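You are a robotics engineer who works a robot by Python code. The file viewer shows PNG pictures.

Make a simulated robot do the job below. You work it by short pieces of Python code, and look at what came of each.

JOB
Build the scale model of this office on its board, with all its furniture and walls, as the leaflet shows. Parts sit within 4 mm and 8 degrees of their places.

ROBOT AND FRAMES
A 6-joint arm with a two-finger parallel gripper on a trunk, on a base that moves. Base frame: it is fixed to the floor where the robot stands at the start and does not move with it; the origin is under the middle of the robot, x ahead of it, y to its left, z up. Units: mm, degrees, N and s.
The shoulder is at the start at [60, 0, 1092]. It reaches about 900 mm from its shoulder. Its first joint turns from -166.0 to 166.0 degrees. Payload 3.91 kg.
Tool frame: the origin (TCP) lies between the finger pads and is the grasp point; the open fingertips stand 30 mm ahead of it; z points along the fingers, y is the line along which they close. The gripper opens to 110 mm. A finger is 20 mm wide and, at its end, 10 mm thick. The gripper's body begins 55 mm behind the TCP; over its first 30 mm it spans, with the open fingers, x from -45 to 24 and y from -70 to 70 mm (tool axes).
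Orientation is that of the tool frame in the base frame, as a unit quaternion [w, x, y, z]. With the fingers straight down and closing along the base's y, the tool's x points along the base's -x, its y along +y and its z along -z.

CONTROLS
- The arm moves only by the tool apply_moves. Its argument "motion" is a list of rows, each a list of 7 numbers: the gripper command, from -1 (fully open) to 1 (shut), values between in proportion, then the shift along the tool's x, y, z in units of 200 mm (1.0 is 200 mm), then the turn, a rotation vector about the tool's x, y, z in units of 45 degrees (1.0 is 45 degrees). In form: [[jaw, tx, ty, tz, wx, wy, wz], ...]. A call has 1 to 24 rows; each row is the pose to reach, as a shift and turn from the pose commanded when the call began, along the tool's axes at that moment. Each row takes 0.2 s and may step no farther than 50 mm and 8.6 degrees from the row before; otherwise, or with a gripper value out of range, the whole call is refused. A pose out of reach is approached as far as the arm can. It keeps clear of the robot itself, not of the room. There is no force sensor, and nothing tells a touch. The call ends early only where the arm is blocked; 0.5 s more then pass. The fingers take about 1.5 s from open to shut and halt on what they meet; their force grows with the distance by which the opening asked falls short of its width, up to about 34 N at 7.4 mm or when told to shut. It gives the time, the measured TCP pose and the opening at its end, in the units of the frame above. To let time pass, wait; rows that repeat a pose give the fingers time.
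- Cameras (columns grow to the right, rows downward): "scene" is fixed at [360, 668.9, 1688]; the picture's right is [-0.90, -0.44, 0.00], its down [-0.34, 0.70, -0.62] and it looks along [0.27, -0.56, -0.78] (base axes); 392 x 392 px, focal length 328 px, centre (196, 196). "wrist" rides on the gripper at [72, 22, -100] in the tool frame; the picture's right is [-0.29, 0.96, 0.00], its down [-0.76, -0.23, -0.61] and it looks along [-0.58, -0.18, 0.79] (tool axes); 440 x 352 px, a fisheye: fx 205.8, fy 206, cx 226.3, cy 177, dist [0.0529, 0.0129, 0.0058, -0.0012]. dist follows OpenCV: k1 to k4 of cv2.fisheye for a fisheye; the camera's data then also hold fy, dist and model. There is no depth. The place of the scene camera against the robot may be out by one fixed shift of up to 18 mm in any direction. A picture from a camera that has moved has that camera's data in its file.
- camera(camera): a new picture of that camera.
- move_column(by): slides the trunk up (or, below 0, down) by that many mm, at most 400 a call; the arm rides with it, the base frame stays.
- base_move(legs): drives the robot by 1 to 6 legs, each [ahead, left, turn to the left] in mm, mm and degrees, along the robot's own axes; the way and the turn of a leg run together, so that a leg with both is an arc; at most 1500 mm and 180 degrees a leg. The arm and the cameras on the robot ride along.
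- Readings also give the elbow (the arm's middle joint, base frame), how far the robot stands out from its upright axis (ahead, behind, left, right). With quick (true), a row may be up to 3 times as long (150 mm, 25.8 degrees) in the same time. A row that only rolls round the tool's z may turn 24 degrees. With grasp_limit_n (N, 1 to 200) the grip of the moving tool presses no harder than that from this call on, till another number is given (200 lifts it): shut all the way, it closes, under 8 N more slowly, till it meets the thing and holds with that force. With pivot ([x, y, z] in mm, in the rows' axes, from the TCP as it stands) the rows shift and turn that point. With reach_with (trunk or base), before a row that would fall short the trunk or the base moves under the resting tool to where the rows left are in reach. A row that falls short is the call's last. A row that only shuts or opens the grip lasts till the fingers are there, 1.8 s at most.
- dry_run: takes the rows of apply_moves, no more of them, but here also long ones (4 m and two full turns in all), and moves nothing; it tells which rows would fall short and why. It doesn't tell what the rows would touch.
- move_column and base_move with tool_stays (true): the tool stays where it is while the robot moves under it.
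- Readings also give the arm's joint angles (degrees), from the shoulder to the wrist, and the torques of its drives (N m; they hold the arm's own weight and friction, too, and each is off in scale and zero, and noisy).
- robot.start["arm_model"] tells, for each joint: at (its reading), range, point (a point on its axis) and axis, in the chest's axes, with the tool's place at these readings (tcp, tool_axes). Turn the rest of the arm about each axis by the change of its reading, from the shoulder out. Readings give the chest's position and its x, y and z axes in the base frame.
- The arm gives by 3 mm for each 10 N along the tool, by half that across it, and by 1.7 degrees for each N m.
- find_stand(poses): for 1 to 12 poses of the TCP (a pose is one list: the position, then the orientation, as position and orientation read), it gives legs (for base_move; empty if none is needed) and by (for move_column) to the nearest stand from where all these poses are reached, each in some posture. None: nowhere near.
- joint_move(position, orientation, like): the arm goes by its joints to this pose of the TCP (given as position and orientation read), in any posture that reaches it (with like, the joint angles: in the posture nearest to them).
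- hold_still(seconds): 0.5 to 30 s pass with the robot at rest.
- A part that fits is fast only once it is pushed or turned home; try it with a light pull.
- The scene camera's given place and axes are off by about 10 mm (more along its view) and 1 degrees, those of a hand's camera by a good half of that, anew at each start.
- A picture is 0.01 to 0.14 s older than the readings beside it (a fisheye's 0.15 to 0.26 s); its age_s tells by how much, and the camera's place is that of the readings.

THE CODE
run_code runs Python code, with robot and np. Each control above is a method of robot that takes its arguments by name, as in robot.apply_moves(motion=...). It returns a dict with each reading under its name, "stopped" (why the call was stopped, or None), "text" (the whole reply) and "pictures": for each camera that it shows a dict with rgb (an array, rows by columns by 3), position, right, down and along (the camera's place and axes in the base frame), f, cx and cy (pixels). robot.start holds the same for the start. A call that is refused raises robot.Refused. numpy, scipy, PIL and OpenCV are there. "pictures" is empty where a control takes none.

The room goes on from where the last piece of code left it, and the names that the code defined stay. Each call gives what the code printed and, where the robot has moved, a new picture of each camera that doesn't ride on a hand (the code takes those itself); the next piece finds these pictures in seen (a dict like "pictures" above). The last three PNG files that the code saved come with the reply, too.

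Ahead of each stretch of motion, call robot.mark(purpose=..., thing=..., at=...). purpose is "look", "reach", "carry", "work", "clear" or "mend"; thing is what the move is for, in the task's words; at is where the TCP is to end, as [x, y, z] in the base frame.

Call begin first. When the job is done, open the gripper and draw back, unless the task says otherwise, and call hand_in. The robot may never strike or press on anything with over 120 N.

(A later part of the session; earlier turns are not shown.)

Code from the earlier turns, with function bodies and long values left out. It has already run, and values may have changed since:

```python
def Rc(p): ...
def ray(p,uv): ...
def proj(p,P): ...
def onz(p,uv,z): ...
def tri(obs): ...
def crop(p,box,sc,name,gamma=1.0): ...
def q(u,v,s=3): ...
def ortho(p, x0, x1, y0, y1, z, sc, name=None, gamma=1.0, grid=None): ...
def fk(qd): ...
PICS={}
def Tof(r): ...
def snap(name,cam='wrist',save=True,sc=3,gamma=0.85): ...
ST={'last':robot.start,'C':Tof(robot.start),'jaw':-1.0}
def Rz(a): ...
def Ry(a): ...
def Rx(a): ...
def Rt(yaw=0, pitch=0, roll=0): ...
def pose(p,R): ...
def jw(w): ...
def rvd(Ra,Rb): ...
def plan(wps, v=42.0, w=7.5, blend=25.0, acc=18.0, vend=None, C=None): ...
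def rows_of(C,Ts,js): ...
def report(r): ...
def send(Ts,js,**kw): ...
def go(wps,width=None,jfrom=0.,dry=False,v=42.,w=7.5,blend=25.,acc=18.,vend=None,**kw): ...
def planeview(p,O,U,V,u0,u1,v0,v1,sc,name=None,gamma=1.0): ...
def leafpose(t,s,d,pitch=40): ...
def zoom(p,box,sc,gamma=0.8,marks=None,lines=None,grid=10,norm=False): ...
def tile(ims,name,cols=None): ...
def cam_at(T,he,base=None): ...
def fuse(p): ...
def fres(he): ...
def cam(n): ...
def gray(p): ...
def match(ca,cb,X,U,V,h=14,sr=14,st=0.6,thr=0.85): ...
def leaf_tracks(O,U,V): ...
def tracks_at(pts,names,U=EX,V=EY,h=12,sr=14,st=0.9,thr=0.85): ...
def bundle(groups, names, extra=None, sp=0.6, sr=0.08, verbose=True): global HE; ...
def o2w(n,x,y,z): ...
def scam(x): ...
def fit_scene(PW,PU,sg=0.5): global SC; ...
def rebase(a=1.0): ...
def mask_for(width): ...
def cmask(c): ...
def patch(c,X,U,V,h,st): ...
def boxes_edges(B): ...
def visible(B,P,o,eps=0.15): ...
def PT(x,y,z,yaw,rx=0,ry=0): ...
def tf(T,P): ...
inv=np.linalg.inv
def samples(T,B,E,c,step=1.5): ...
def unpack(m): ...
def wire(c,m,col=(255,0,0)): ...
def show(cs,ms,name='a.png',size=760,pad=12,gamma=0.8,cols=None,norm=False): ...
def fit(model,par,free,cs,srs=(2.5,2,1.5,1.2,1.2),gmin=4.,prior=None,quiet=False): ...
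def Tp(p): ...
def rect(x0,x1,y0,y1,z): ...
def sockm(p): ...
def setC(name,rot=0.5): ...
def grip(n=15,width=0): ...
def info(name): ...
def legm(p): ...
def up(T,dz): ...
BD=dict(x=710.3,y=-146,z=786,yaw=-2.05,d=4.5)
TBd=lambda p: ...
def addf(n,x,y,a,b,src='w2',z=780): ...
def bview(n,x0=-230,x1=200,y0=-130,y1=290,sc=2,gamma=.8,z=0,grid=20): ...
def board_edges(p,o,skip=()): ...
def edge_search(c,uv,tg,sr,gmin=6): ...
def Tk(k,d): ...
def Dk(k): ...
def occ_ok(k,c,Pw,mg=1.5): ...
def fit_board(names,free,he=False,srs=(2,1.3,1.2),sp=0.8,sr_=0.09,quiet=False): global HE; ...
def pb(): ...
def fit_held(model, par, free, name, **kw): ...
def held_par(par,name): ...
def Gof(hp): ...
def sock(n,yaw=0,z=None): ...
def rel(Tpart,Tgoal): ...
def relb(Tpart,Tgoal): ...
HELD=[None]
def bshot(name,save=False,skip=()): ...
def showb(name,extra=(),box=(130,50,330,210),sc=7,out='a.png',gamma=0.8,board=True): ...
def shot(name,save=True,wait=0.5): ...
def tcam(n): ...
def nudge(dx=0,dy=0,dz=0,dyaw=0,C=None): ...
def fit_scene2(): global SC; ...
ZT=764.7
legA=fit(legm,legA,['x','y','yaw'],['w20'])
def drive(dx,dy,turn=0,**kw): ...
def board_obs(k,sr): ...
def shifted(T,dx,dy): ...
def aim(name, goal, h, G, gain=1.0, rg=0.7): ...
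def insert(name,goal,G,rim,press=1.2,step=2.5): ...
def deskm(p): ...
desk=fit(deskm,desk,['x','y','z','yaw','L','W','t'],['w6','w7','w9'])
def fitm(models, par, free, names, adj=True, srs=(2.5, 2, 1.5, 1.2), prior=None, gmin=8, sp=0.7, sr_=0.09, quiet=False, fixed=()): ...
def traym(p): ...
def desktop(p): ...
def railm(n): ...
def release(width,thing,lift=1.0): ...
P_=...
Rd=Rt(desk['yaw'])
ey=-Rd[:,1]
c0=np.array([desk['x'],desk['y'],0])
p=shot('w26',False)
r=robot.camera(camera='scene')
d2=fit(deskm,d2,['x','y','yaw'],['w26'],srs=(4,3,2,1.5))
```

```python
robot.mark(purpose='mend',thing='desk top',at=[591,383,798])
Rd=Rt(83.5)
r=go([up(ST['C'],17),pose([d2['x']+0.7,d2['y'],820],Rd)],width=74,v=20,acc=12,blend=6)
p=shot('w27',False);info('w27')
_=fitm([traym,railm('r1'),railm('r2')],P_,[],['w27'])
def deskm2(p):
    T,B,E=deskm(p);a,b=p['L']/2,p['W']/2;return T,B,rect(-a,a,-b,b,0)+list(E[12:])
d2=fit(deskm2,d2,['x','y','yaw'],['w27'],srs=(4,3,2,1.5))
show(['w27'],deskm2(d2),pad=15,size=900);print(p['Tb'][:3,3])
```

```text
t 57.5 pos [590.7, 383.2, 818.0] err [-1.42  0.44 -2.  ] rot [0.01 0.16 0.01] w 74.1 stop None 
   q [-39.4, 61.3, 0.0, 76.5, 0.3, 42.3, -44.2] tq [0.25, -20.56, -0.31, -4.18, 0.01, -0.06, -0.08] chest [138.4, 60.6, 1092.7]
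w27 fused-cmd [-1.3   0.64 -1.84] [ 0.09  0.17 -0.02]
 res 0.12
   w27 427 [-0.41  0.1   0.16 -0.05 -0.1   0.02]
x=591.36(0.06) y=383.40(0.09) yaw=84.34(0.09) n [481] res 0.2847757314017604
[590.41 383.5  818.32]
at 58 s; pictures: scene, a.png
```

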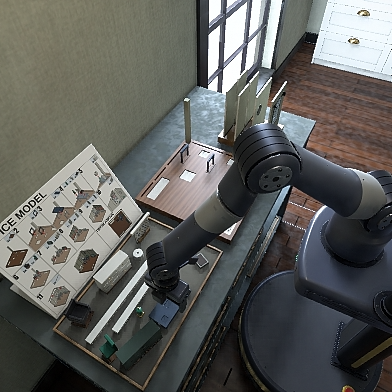

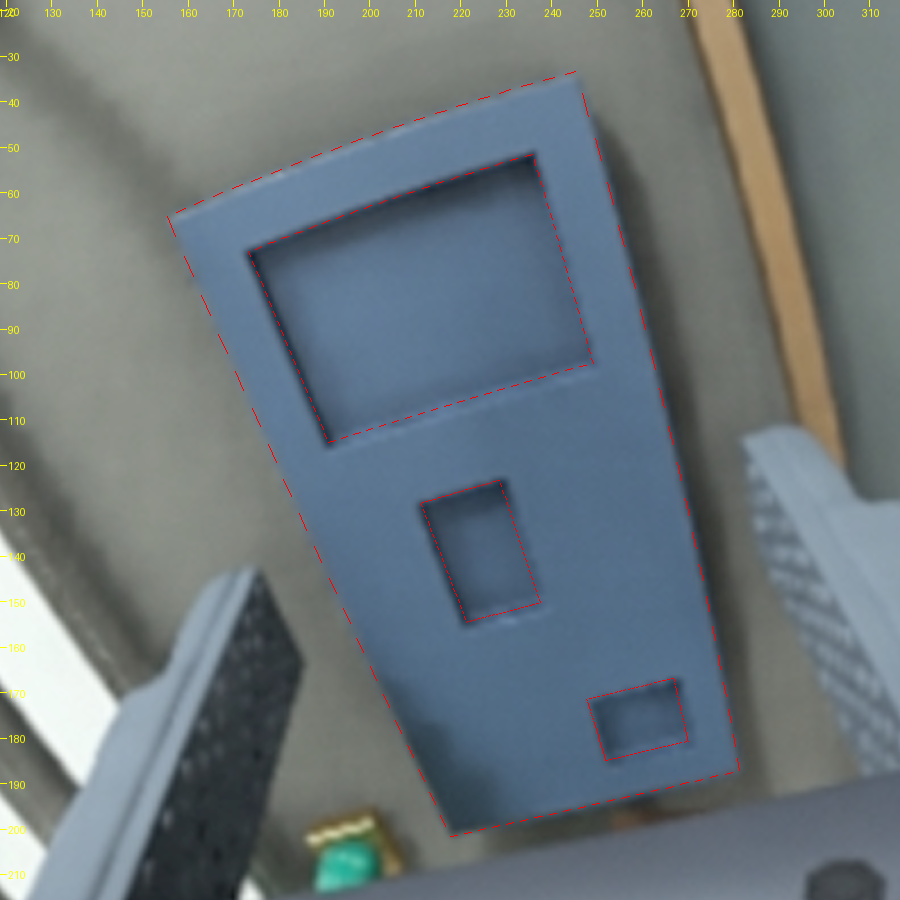

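```python
setC('w27',0.7)
robot.mark(purpose='reach',thing='desk top',at=[591,383,798])
r=go(pose([d2['x'],d2['y'],797.2],Rt(d2['yaw'])),v=14,acc=10)
r=grip(20)
p=shot('w28',False,wait=0);info('w28')
_=fitm([traym,railm('r1'),railm('r2')],P_,[],['w28']);print(p['Tb'][:3,3])
d3=dict(d2);d3=fit(deskm2,d3,['x','y','yaw'],['w28'],srs=(3,2,1.5))
show(['w28'],deskm2(d3),pad=15,size=1000)
```

```text
t 59.0 pos [591.2, 383.2, 797.3] err [-0.16 -0.2   0.1 ] rot [-0.07  0.25  0.15] w 74.1 stop None 
   q [-39.4, 64.2, 0.0, 75.1, 0.3, 40.9, -45.2] tq [0.07, -20.58, -0.3, -4.48, -0.1, 0.07, -0.01] chest [138.4, 60.5, 1092.7]
t 60.0 pos [590.9, 382.8, 797.7] err [-0.46 -0.6   0.5 ] rot [-0.07  0.25  0.15] w 59.6 stop None 
   q [-39.4, 64.0, 0.0, 75.3, 0.0, 40.7, -45.0] tq [0.48, -20.37, -0.26, -4.77, -0.06, 0.05, -0.04] chest [138.4, 60.5, 1092.7]
w28 fused-cmd [0.01 0.31 0.46] [-0.07  0.19  0.11]
 res 0.15
   w28 407 [ 0.57  0.07  0.17 -0.02 -0.18  0.03]
[591.94 383.77 797.83]
x=591.65(0.08) y=382.02(0.07) yaw=84.35(0.11) n [385] res 0.3341251206535855
at 60 s; pictures: scene, a.png
```

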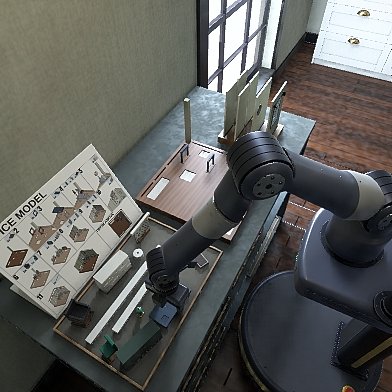

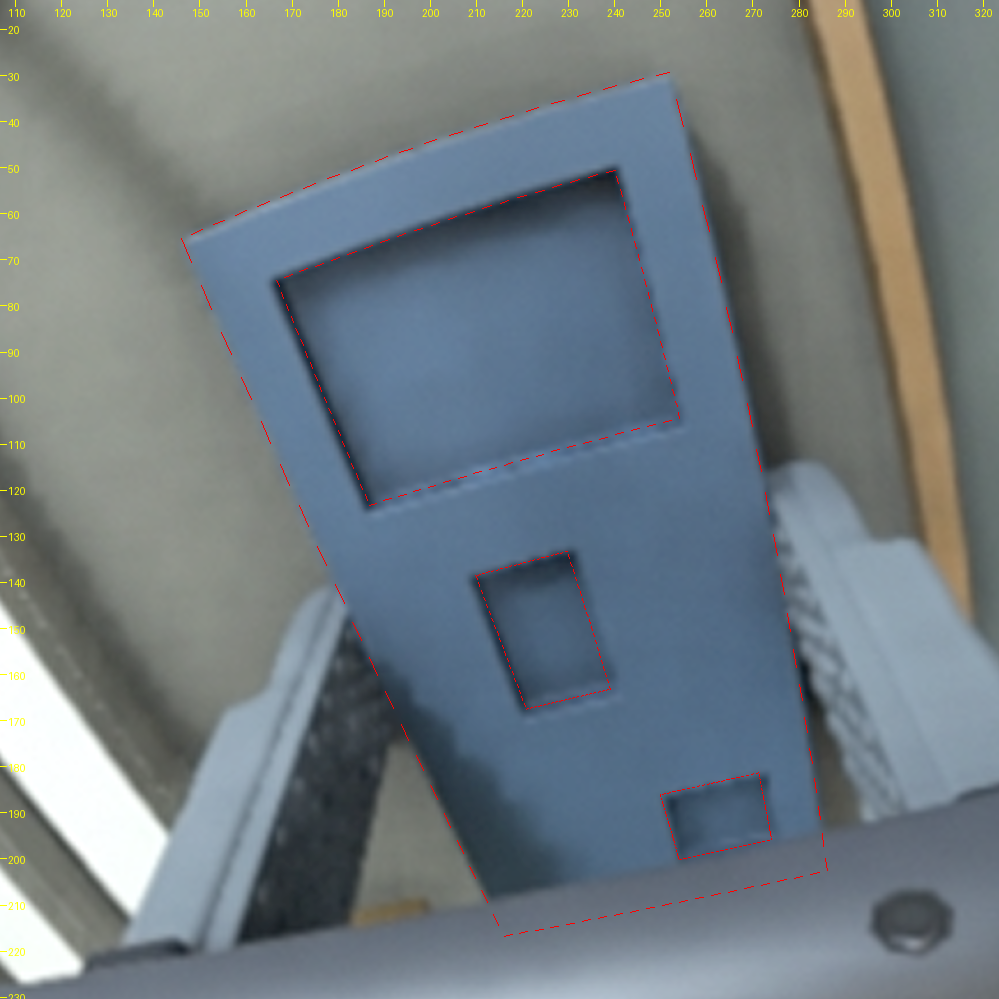

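```python
def deskshape(p,floor=True):
    a,b=p['L']/2,p['W']/2;pd=p['pd'];E=rect(-a,a,-b,b,0);B=[(-a,a,-b,b,-p['t'],-pd)]
    for n in('la','mo','pr'):
        x0,x1,y0,y1=p[n+'x']-p[n+'a']/2,p[n+'x']+p[n+'a']/2,p[n+'y']-p[n+'b']/2,p[n+'y']+p[n+'b']/2
        E+=rect(x0,x1,y0,y1,0)
        B+=[(x0-5,x0,y0-5,y1+5,-pd,0),(x1,x1+5,y0-5,y1+5,-pd,0),(x0,x1,y0-5,y0,-pd,0),(x0,x1,y1,y1+5,-pd,0)]
    return B,E
def deskm3(p): return (Tp(p),)+deskshape(p)
DP=dict(d2,pd=4.,t=13.5)
PK=[n+k for n in('la','mo','pr') for k in 'xyab']
DP.update(pra=33,prb=43.2,prx=-37.6,moa=24.5,mob=14.2,mox=4,laa=16.5,lab=17,lax=45.3)
DP=fitm([deskm3],DP,['x','y','z','yaw','L','W']+PK,['w27','w28'],prior=dict(z=0.5,W=0.3),srs=(2,1.5,1.2))
show(['w27','w28'],deskm3(DP),pad=10,size=800,norm=True)
G=inv(PICS['w28']['Tb'])@Tp(DP);print(G)
```

```text
x=591.34(0.51) y=382.72(0.56) z=778.49(0.43) yaw=84.27(0.10) L=126.05(0.54) W=59.92(0.23) lax=46.04(0.27) lay=13.88(0.14) laa=16.70(0.35) lab=17.27(0.20) mox=3.98(0.14) moy=-4.09(0.09) moa=24.68(0.16) mob=15.18(0.13) prx=-37.93(0.20) pry=0.03(0.09) pra=32.95(0.16) prb=43.24(0.19) res 0.11
   w27 363 [-0.34 -0.7   0.18 -0.01 -0.01  0.01]
   w28 319 [ 0.34  0.71  0.03  0.02 -0.01 -0.01]
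[[-1.   -0.    0.    1.7 ]
 [-0.    1.    0.    0.14]
 [-0.    0.   -1.   19.21]
 [ 0.    0.    0.    1.  ]]
at 60 s; pictures: a.png
```

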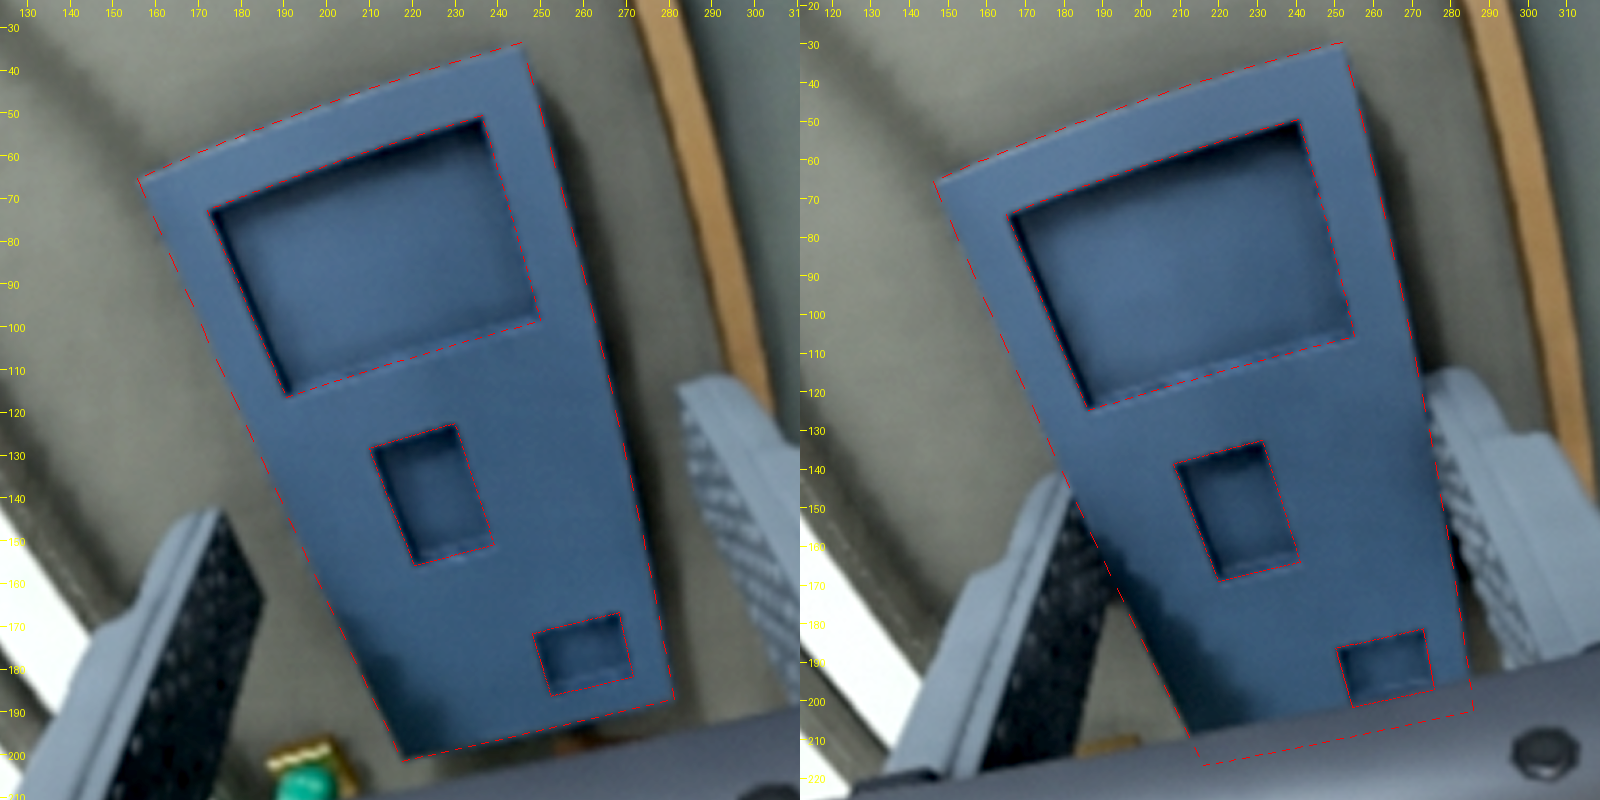

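```python
hD=held_par(DP,'w28');HELD[0]=(G,[(-63,63,-30,30,-14,0)])
goal=TBd(BD)@PT(56.5,3.0,67,0)
robot.mark(purpose='carry',thing='desk top',at=list((goal@inv(G))[:3,3].round()))
Tv=up(shifted(goal,-8,72),26)@inv(G);print(Tv[:3,3])
C0=ST['C']
r=go([pose(C0[:3,3]+[0,-12,85],C0[:3,:3]),pose([700,60,905],Rt(20)),Tv],blend=30)
p=bshot('w29',True)
hD,c=fit_held(deskm3,hD,['x','y','z','yaw','rx','ry'],'w29');G=Gof(hD);HELD[0]=(G,HELD[0][1])
LG=dict(legA,o=0,H=64,h=6,t=4.3,PW=16)
def leg_at(n,dx=0.3): 
    T=shifted(sock(n,-90,-6),dx,0);return dict(LG,x=T[0,3],y=T[1,3],z=T[2,3],yaw=BD['yaw']-90)
show(['w29'],[legm(leg_at('legN')),legm(leg_at('legF'))],size=1100)
```

```text
[763.06 -72.96 900.41]
t 64.3 pos [763.1, -72.6, 897.0] err [ 0.04  0.36 -3.41] rot [ 0.29  0.39 -0.04] w 59.4 stop None 
   q [13.3, 60.8, 0.0, 58.8, 0.3, 60.9, -11.6] tq [0.05, -22.17, -0.33, -6.18, -0.13, 0.04, 0.01] chest [139.2, 58.1, 1091.5]
w29 fused-cmd [ 0.09  0.29 -3.32] [0.28 0.38 0.  ]
  board says [-0.2  -0.06  1.29 -0.08 -0.04 -0.03]
x=-1.30(0.08) y=-0.08(0.10) z=-19.72(0.21) yaw=0.04(0.13) rx=0.65(0.78) ry=-0.48(0.36) n [432] res 0.31195943093020573
at 65 s; pictures: scene, w29.png, a.png
```

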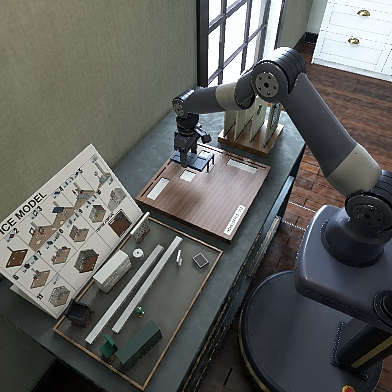

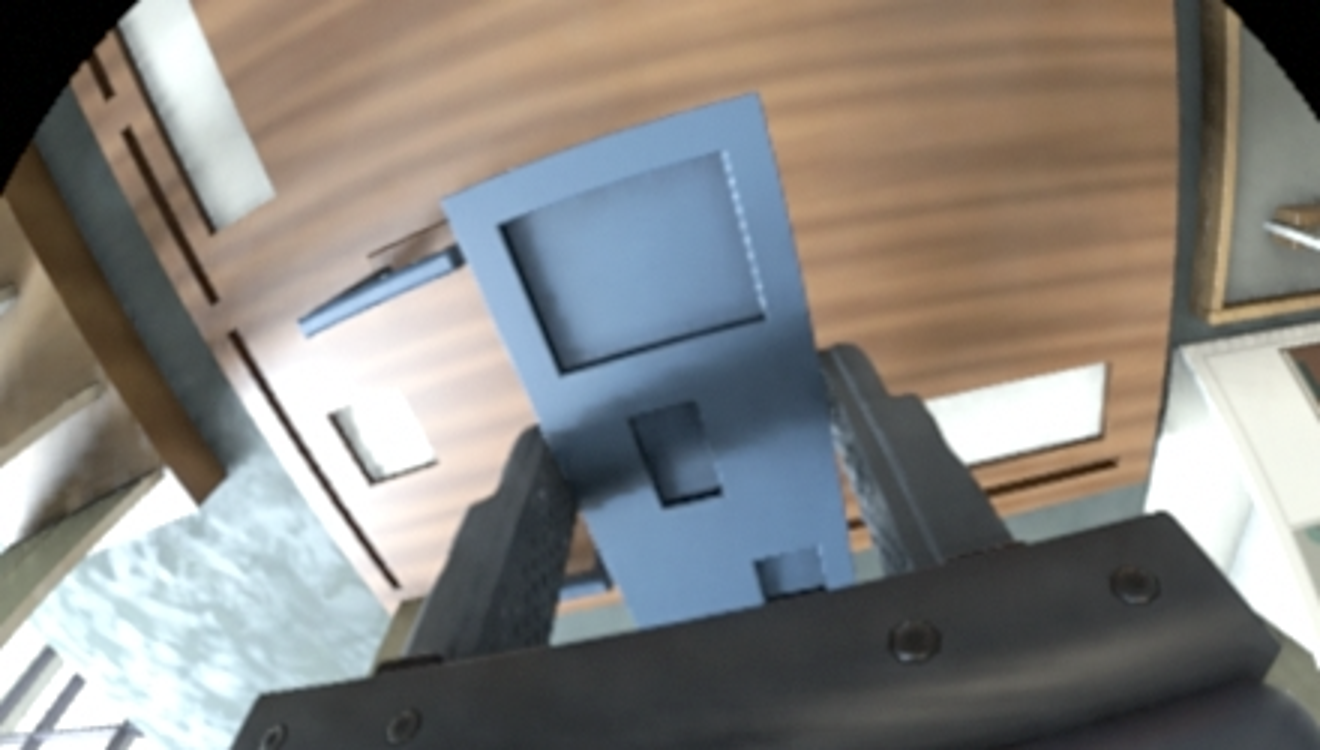

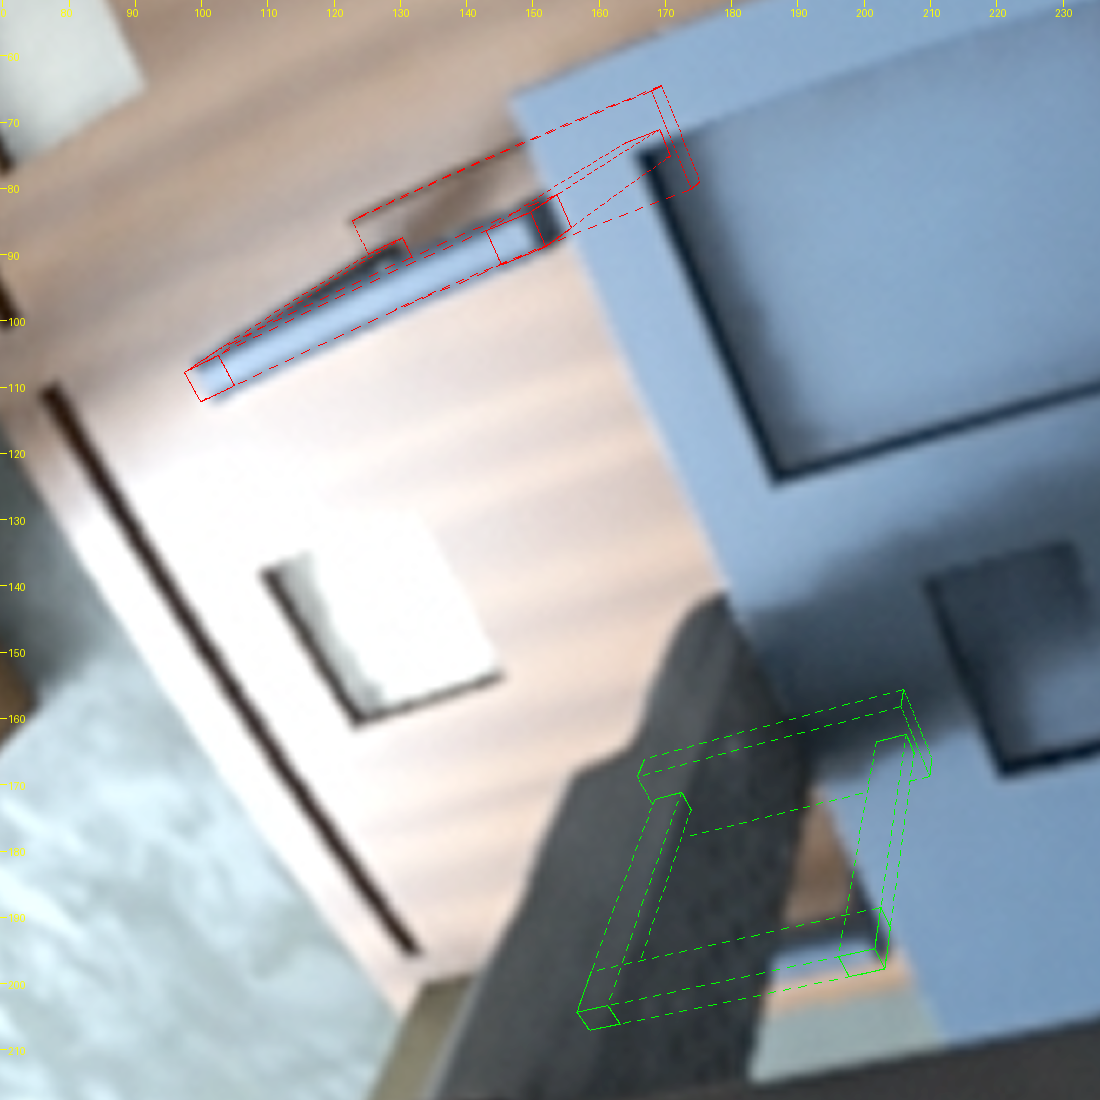

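```python
PICS['w29']['placed']={}
def barm(p):
    T,B=legm(p);L,t,H=p['L']/2,p['t']/2,p['H'];return T,B,rect(-L,L,-t,t,H)+[((L,-t,p['h']),(L,-t,H)),((L,t,p['h']),(L,t,H)),((-L,t,H-8),(-L,-t,H-8))]
lN=fitm([barm],dict(leg_at('legN'),H=62.7),['x','y','H','t'],['w29'],adj=False,prior=dict(t=0.5,y=0.5))
print(tf(inv(TBd(BD)),[lN['x'],lN['y'],lN['z']+lN['H']]))
PLACED={'legN':legm(lN),'legF':legm(dict(leg_at('legF',0.6),H=lN['H']))}
hD.update(rx=0,ry=0);hD,c=fit_held(deskm3,hD,['x','y','z','yaw'],'w29');G=Gof(hD);HELD[0]=(G,HELD[0][1])
goal=TBd(BD)@PT(56.7,3.0,65,0)
T1=aim('w29',goal,9,G)
r=go([up(shifted(T1,-1,8),10),T1],v=25,acc=10,blend=8,vend=3)
p=bshot('w30');print('desk against goal',relb(p['Tb']@G,goal))
showb('w30',[(p['Tb']@G,)+deskshape(hD)],box=(60,0,440,210),sc=4)
```

```text
x=711.27(0.11) y=-142.93(0.50) H=62.14(0.89) t=4.79(0.16) res 0.22
   w29 65 
[[ 0.87  3.11 56.14]]
x=-1.32(0.08) y=-0.00(0.09) z=-19.75(0.21) yaw=-0.08(0.11) n [439] res 0.31684630136572584
t 66.5 pos [769.6, -146.7, 885.3] err [ 1.07 -1.44  1.32] rot [0.31 0.1  0.12] w 59.4 stop None 
   q [19.9, 65.7, 0.0, 51.2, 0.3, 63.0, -18.2] tq [-0.01, -23.44, -0.36, -6.33, -0.04, -0.08, -0.03] chest [139.3, 57.8, 1091.5]
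w30 fused-cmd [ 0.86 -1.06  0.94] [0.3  0.11 0.07]
  board says [-0.42 -0.59  0.35 -0.11 -0.08 -0.06]
desk against goal [ 0.72 -1.87 12.32  0.11 -0.19  0.05]
at 67 s; pictures: scene, a.png
```

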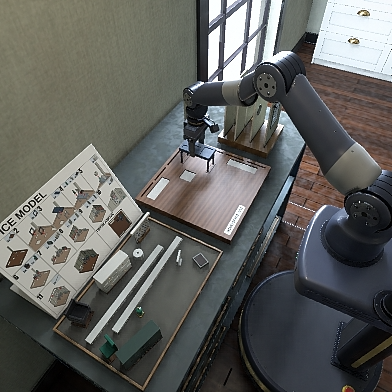

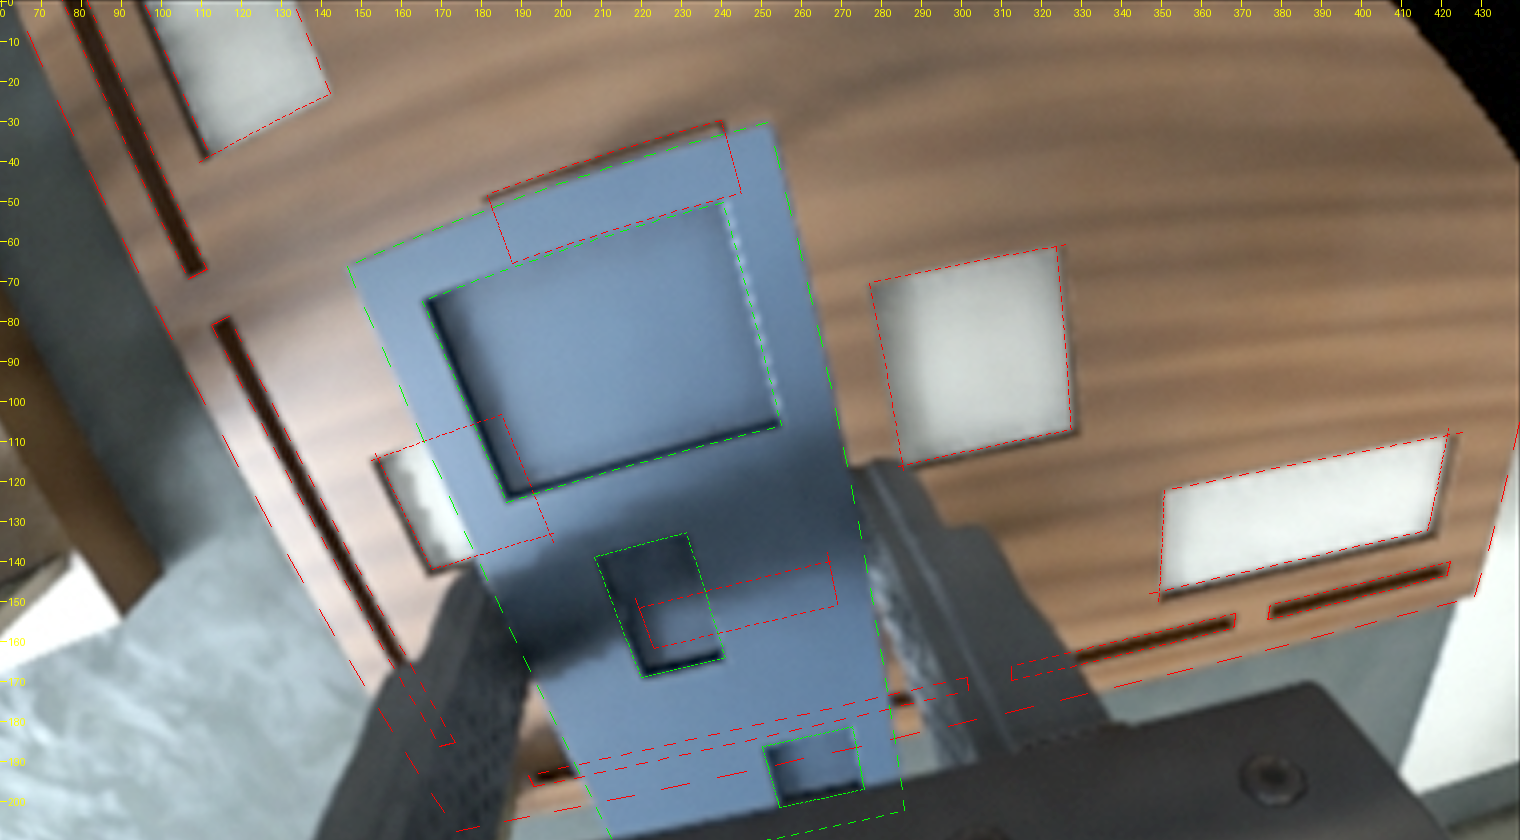

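```python
goal=TBd(BD)@PT(56.9,3.05,65,0)
T1=aim('w30',goal,7,G)
r=go(T1,v=2.5,acc=3)
p=bshot('w31');print('desk against goal',relb(p['Tb']@G,goal))
```

```text
t 67.9 pos [768.9, -143.6, 878.7] err [ 0.77 -0.3   0.04] rot [ 0.39 -0.03  0.16] w 59.4 stop None 
   q [19.7, 66.1, 0.0, 51.5, 0.2, 62.2, -18.0] tq [0.09, -23.18, -0.4, -6.65, 0.0, -0.08, -0.04] chest [139.3, 57.8, 1091.5]
w31 fused-cmd [ 1.09 -0.54  0.28] [ 0.36 -0.04  0.18]
  board says [-0.48 -0.54 -0.04 -0.08 -0.04 -0.12]
desk against goal [ 0.19  0.62  5.95  0.13 -0.16  0.06]
at 68 s; pictures: scene
```

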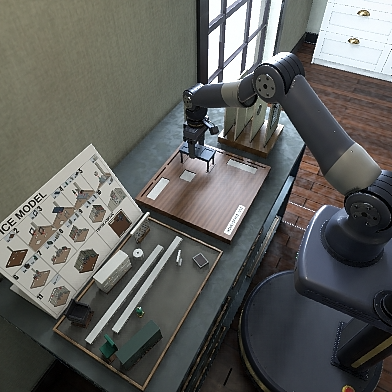

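```python
j=ST['jaw']
r=send([nudge(-0.1,-0.5,0),nudge(-0.1,-0.55,-2),nudge(-0.1,-0.55,-4),nudge(-0.1,-0.55,-6),nudge(-0.1,-0.55,-7.5)],[j]*5)
p=bshot('w32');h3,c=fit_held(deskm3,hD,['x','y','z','yaw','ry'],'w32');print('desk against goal',relb(p['Tb']@Gof(h3),goal),ST['last']['joint torques'])
```

```text
t 69.9 pos [766.7, -144.4, 872.3] err [-1.31 -0.55  1.14] rot [ 0.39 -0.03  0.16] w 59.4 stop None 
   q [19.7, 66.6, 0.0, 51.8, 0.3, 61.4, -18.1] tq [0.56, -22.5, -0.33, -6.61, -0.01, 0.01, -0.09] chest [139.2, 57.9, 1091.5]
w32 fused-cmd [-0.7  -1.28  0.44] [ 0.33 -0.04  0.16]
  board says [ 0.3   0.54  0.67 -0.06 -0.05 -0.1 ]
x=-1.46(0.07) y=-0.09(0.08) z=-19.58(0.18) yaw=-0.15(0.11) ry=-0.49(0.30) n [445] res 0.29602466990136705
desk against goal [-1.07  0.27 -0.52  0.11 -0.67  0.  ] [0.24, -23.17, -0.29, -6.4, -0.09, -0.01, -0.01]
at 70 s; pictures: scene
```

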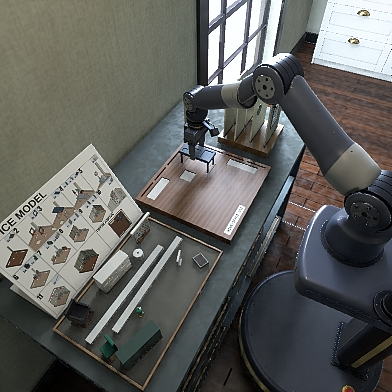

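```python
r=send([nudge(0.2,0,-1.5),nudge(0.4,0,-3)],[j]*2)
p=bshot('w33');h3,c=fit_held(deskm3,hD,['x','y','z','yaw','ry'],'w33');print('desk against goal',relb(p['Tb']@Gof(h3),goal),ST['last']['joint torques'])
r=robot.camera(camera='scene');PICS['s2']=dict(r['pictures']['scene']);gray(PICS['s2'])
show(['s2'],[(p['Tb']@G,[(-63,63,-30,30,-14,0)]),PLACED['legN'],PLACED['legF']],size=800)
tile([zoom(PICS['s2'],(165,130,230,185),14)],'b.png')
```

```text
t 71.0 pos [766.9, -144.3, 871.8] err [-1.51 -0.44  3.64] rot [0.16 0.09 0.04] w 59.4 stop None 
   q [19.6, 66.8, 0.0, 51.6, 0.0, 61.6, -17.8] tq [-0.26, -19.74, -0.26, -4.47, -0.09, -0.05, 0.02] chest [138.8, 57.9, 1091.7]
w33 fused-cmd [-1.1  -0.93  2.81] [0.16 0.05 0.06]
  board says [ 0.4   0.57  0.97 -0.06 -0.02 -0.01]
x=-1.43(0.07) y=-0.07(0.08) z=-19.59(0.18) yaw=-0.10(0.11) ry=-0.57(0.30) n [444] res 0.29324610861368416
desk against goal [-0.99  0.6  -0.86 -0.06 -0.63  0.03] [-0.02, -19.53, -0.33, -4.85, 0.04, -0.02, -0.03]
at 72 s; pictures: scene, a.png, b.png
```

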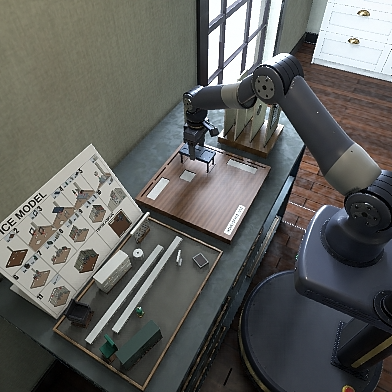

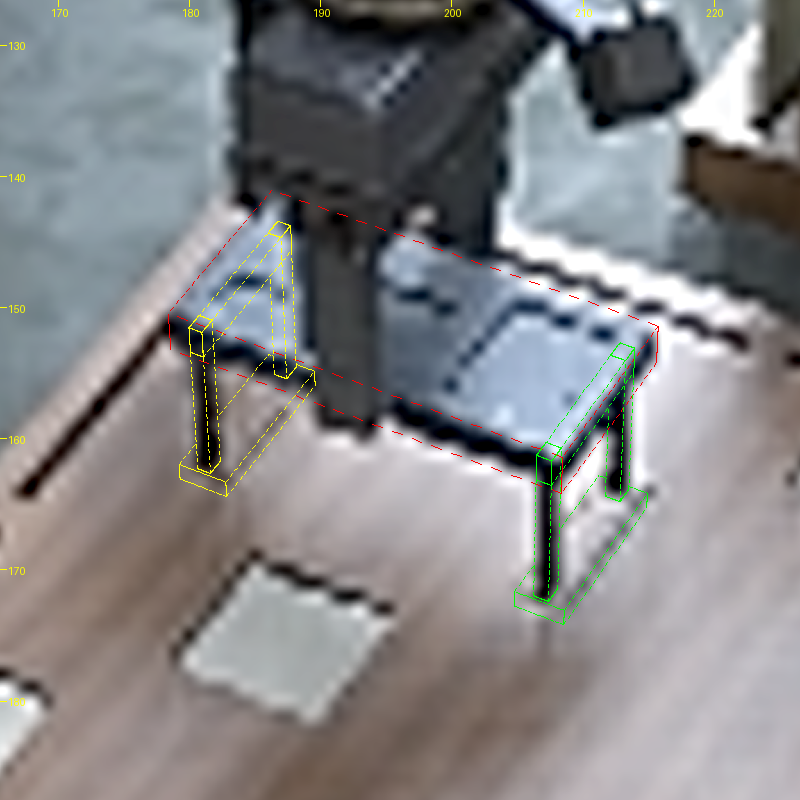

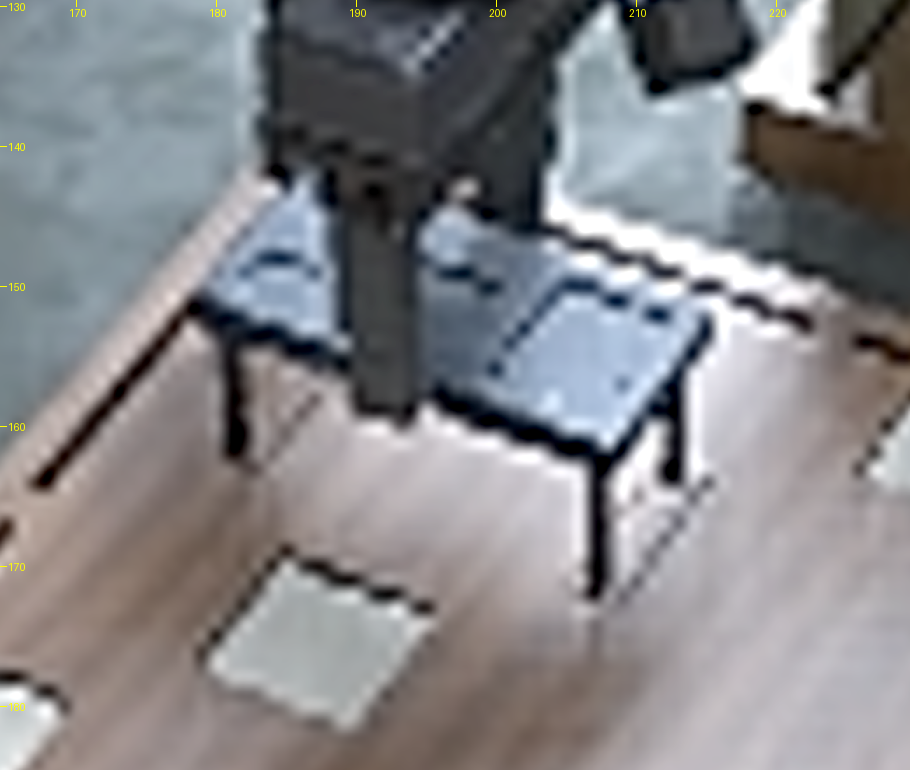

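```python
Td=PICS['w33']['Tb']@Gof(h3);DB=dict(DP,x=Td[0,3],y=Td[1,3],z=Td[2,3],yaw=BD['yaw'])
setC('w33');ST['C'][2,3]-=3.2
release(74,'desk top',2.6)
PLACED['desk']=(Tp(DB),[(-63,63,-30,30,-13,0)]);HELD[0]=None
print(tri([(cam('w6'),(226.5,107)),(cam('s0'),q(420,921))]),onz(cam('w6'),[(219,92),(230.5,88.5)],768),onz(cam('w7'),[(163,133),(174.5,127)],768))
robot.mark(purpose='reach',thing='lamp foot',at=[650,443,810])
r=go([up(ST['C'],32),pose([700,200,895],Rt(-2)),pose([655,420,880],Rt(-3)),pose([650,443,858],Rt(-3))],width=34,jfrom=1.0,blend=20)
p=shot('w34');info('w34')
_=fitm([traym,railm('r1'),railm('r2')],P_,[],['w34'])
tile([zoom(PICS['w34'],(195,70,265,140),8),zoom(PICS['w6'],(200,75,250,125),11.2),zoom(PICS['w9'],(125,130,195,200),8)],'a.png')
```

```text
t 72.4 pos [768.4, -143.0, 870.7] err [ 0.69  1.22 -0.64] rot [0.11 0.19 0.02] w 73.6 stop None 
   q [19.5, 66.8, 0.0, 51.6, 0.0, 61.6, -17.7] tq [0.61, -23.36, -0.27, -6.04, -0.01, -0.08, -0.08] chest [139.2, 57.9, 1091.5]
(array([636.72, 452.71, 858.34]), [1.4, 1.4]) [[643.57 439.58 768.  ]
 [645.84 454.26 768.  ]] [[662.17 438.67 768.  ]
 [645.03 438.82 768.  ]]
t 76.3 pos [648.0, 443.6, 858.7] err [-2.   0.6  0.7] rot [-0.11  0.    0.02] w 34.6 stop None 
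   q [-40.4, 66.4, 0.0, 55.1, 0.0, 58.6, 43.4] tq [0.46, -22.88, -0.28, -5.76, 0.03, -0.09, -0.09] chest [137.6, 59.5, 1092.4]
w34 fused-cmd [-1.86  1.58 -0.25] [ 0.03 -0.01  0.03]
 res 0.14
   w34 771 [ 0.11  0.71  0.74 -0.06  0.07  0.11]
at 77 s; pictures: scene, w34.png, a.png
```

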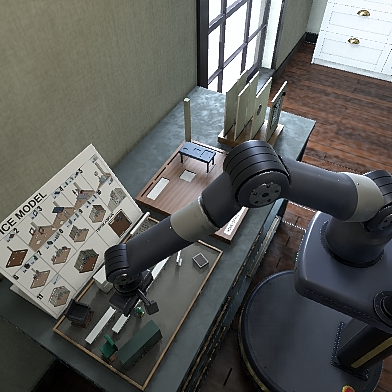

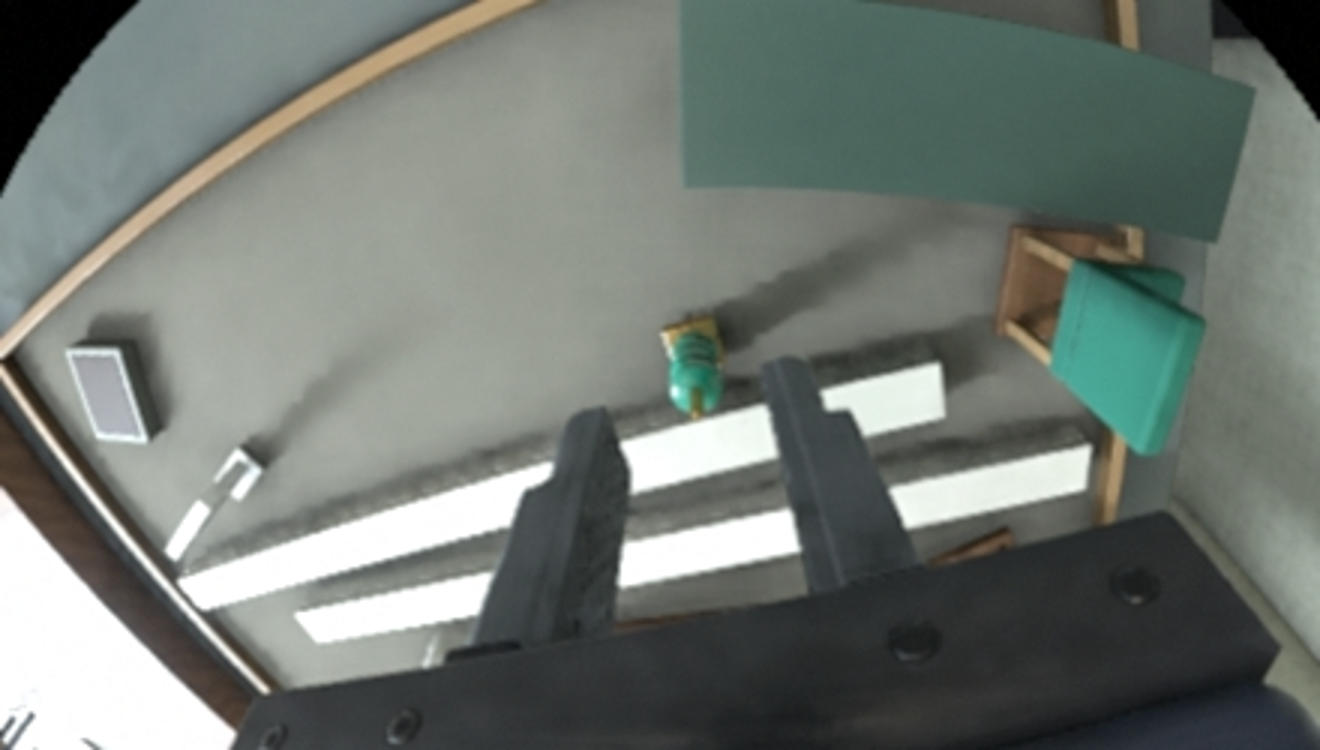

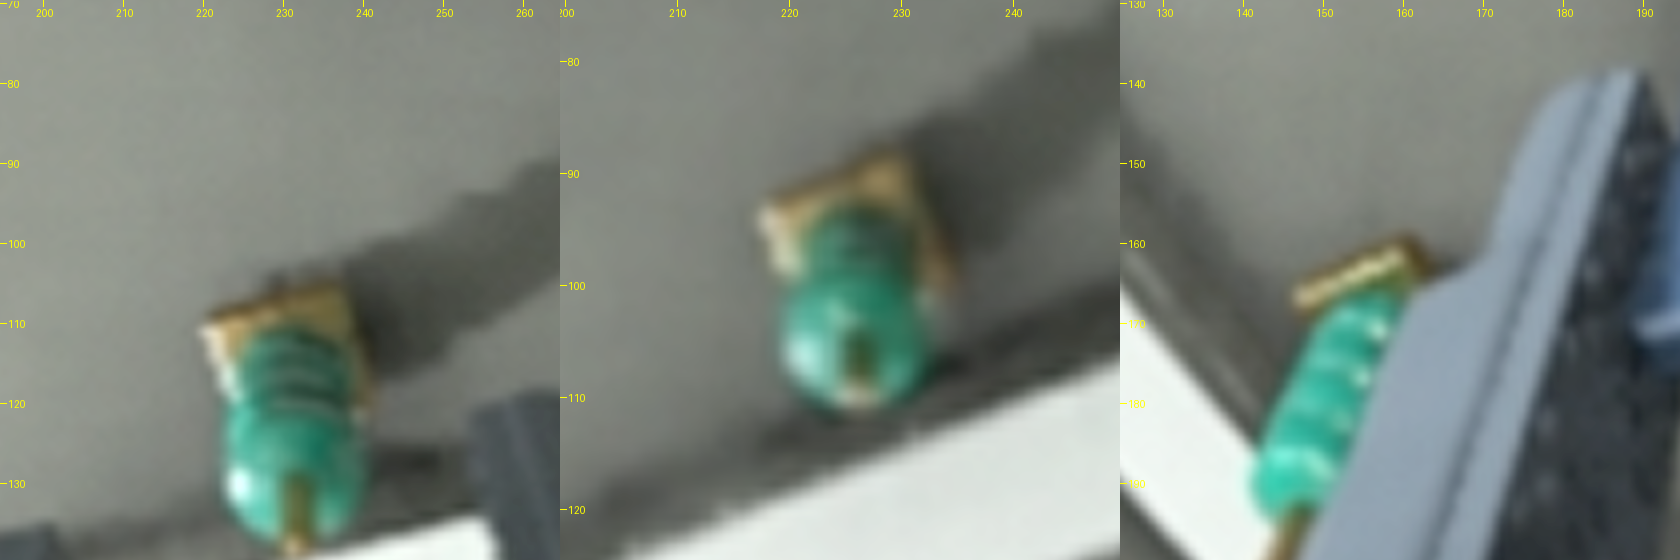

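```python
def circ(r,z,n=12,x=0,y=0):
    a=np.linspace(0,2*np.pi,n+1);P=np.c_[x+r*np.cos(a),y+r*np.sin(a),np.full(n+1,z)];return [(P[i],P[i+1]) for i in range(n)]
def lampm(p):
    a=p['a']/2;r=p['r']*0.9
    B=[(-a,a,-a,a,0,p['h'])];return Tp(p),B+[(-r,r,-r,r,p['h'],p['H'])],list(boxes_edges(B))
def lampv(p):
    T,B,E=lampm(p);return T,[],list(E)+circ(p['r'],p['H']-4)+circ(p['r'],p['h']+2)+circ(1.5,p['H2'],6)+[((0,0,p['H']),(0,0,p['H2']))]
def axis_h(c,uv,x,y):
    d=ray(c,uv)[0];o=c['position'];t=(d[:2]@(np.array([x,y])-o[:2]))/(d[:2]@d[:2]);P=o+t*d;return P[2],np.hypot(P[0]-x,P[1]-y)
lamp=dict(x=652.8,y=446.5,z=ZT,yaw=-3,a=16,h=5,r=6.5,H=40,H2=52)
print(onz(cam('w34'),[(219.5,110),(237,105.5),(241,120.5)],769.5))
lamp=fitm([lampm],lamp,['x','y','yaw','a'],['w34','w6','w7','w9','w27'],adj=False)
for n,uv in(('w34',(231.5,138.5)),('w6',(226.3,109.8)),('w34',(231.3,129.5)),('w9',(147,193.5)),('w6',(226.2,104.5))): print(n,axis_h(cam(n),uv,lamp['x'],lamp['y']))
show(['w34','w6','w9','w7','w27','s0'],lampv(lamp),size=500,cols=3,pad=6)
```

```text
[[644.17 436.64 769.5 ]
 [645.32 453.52 769.5 ]
 [660.97 452.46 769.5 ]]
x=652.60(0.13) y=445.92(0.09) yaw=-1.59(1.00) a=14.89(0.16) res 0.44
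   w34 19 
   w6 12 
   w7 12 
   w9 3 
   w27 14 
w34 (np.float64(818.8941839329427), np.float64(0.8882529524689291))
w6 (np.float64(819.8143928280208), np.float64(0.35998941251642685))
w34 (np.float64(802.9211792301243), np.float64(0.8499228115485462))
w9 (np.float64(804.5287470631506), np.float64(0.4982948897760994))
w6 (np.float64(802.2672467359916), np.float64(0.574021647751394))
at 77 s; pictures: a.png
```

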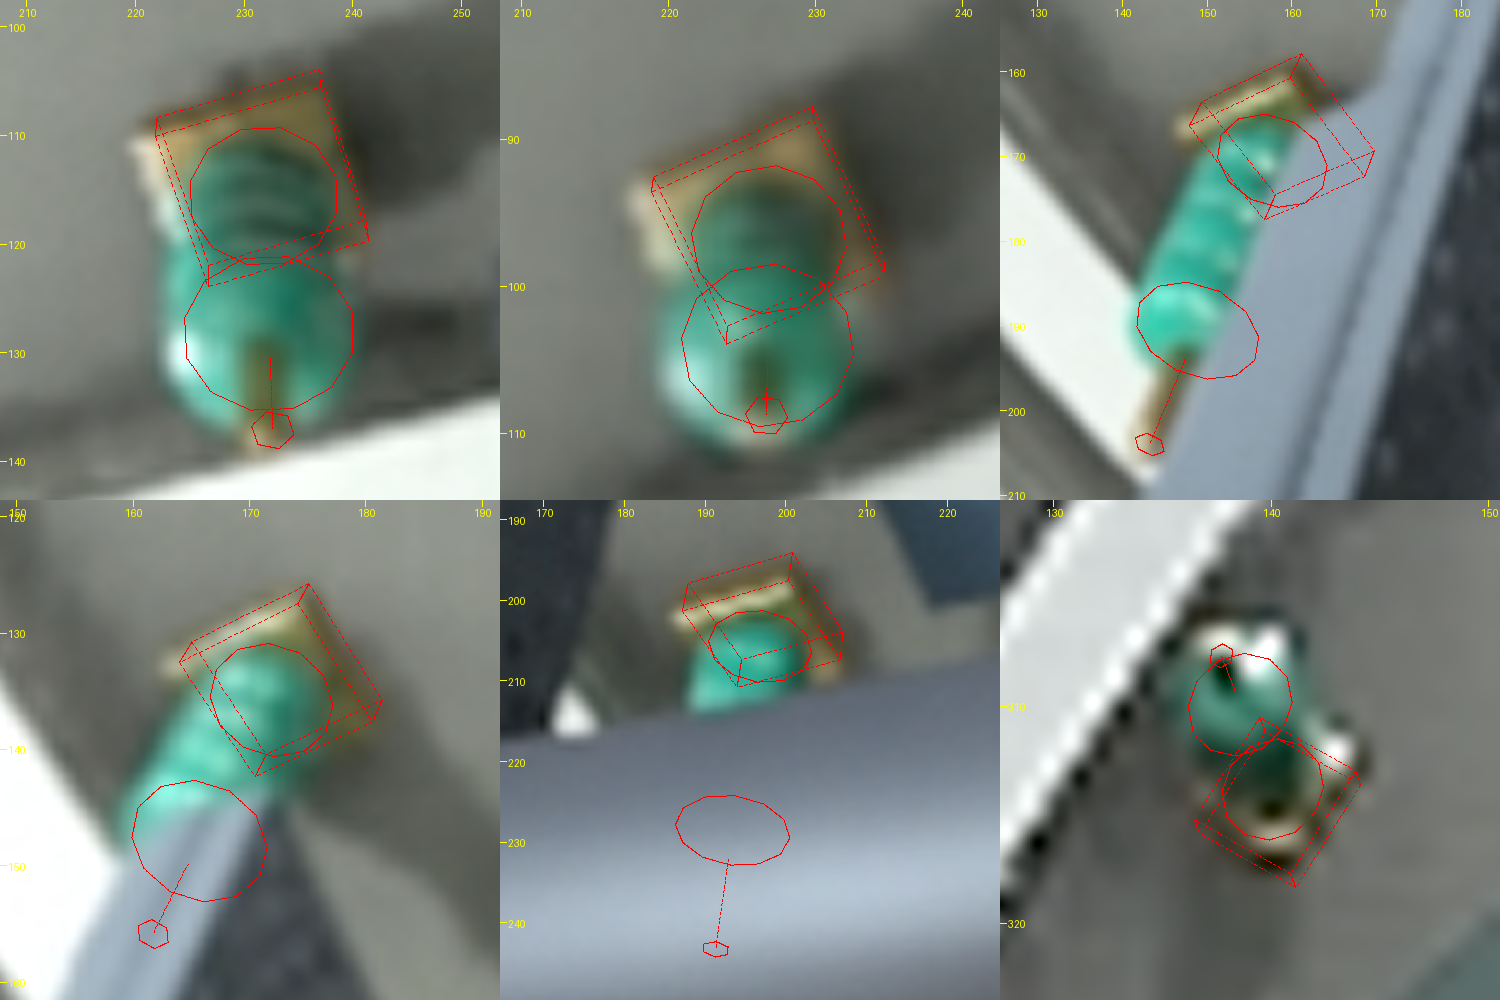

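```python
lamp.update(x=653.2,y=445.2,a=16,yaw=-3.5,r=7.2,H=39,H2=54)
setC('w34',0.7)
r=go(pose([lamp['x']+2.5,lamp['y']-0.15,809.5],Rt(-3.5)),width=26,v=16,acc=8,vend=3)
p=shot('w35',False);info('w35')
_=fitm([traym,railm('r1'),railm('r2')],P_,[],['w35']);print(p['Tb'][:3,3])
c=cam('w35');tile([zoom(c,(200,115,275,190),10,lines=wire(c,lampv(lamp))),zoom(c,(200,115,275,190),10)],'a.png')
```

```text
t 79.0 pos [656.4, 442.3, 808.9] err [ 0.7  -2.75 -0.6 ] rot [-0.22  0.24  0.18] w 25.8 stop None 
   q [-39.8, 72.5, 0.0, 52.1, 0.1, 55.6, 43.2] tq [0.66, -22.73, -0.33, -5.86, -0.05, 0.1, -0.06] chest [137.6, 59.6, 1092.3]
w35 fused-cmd [ 0.93 -3.09 -1.24] [-0.15  0.2   0.19]
 res 0.12
   w35 437 [-0.17  0.79  0.7   0.01  0.01  0.06]
[656.46 442.75 808.96]
at 79 s; pictures: scene, a.png
```

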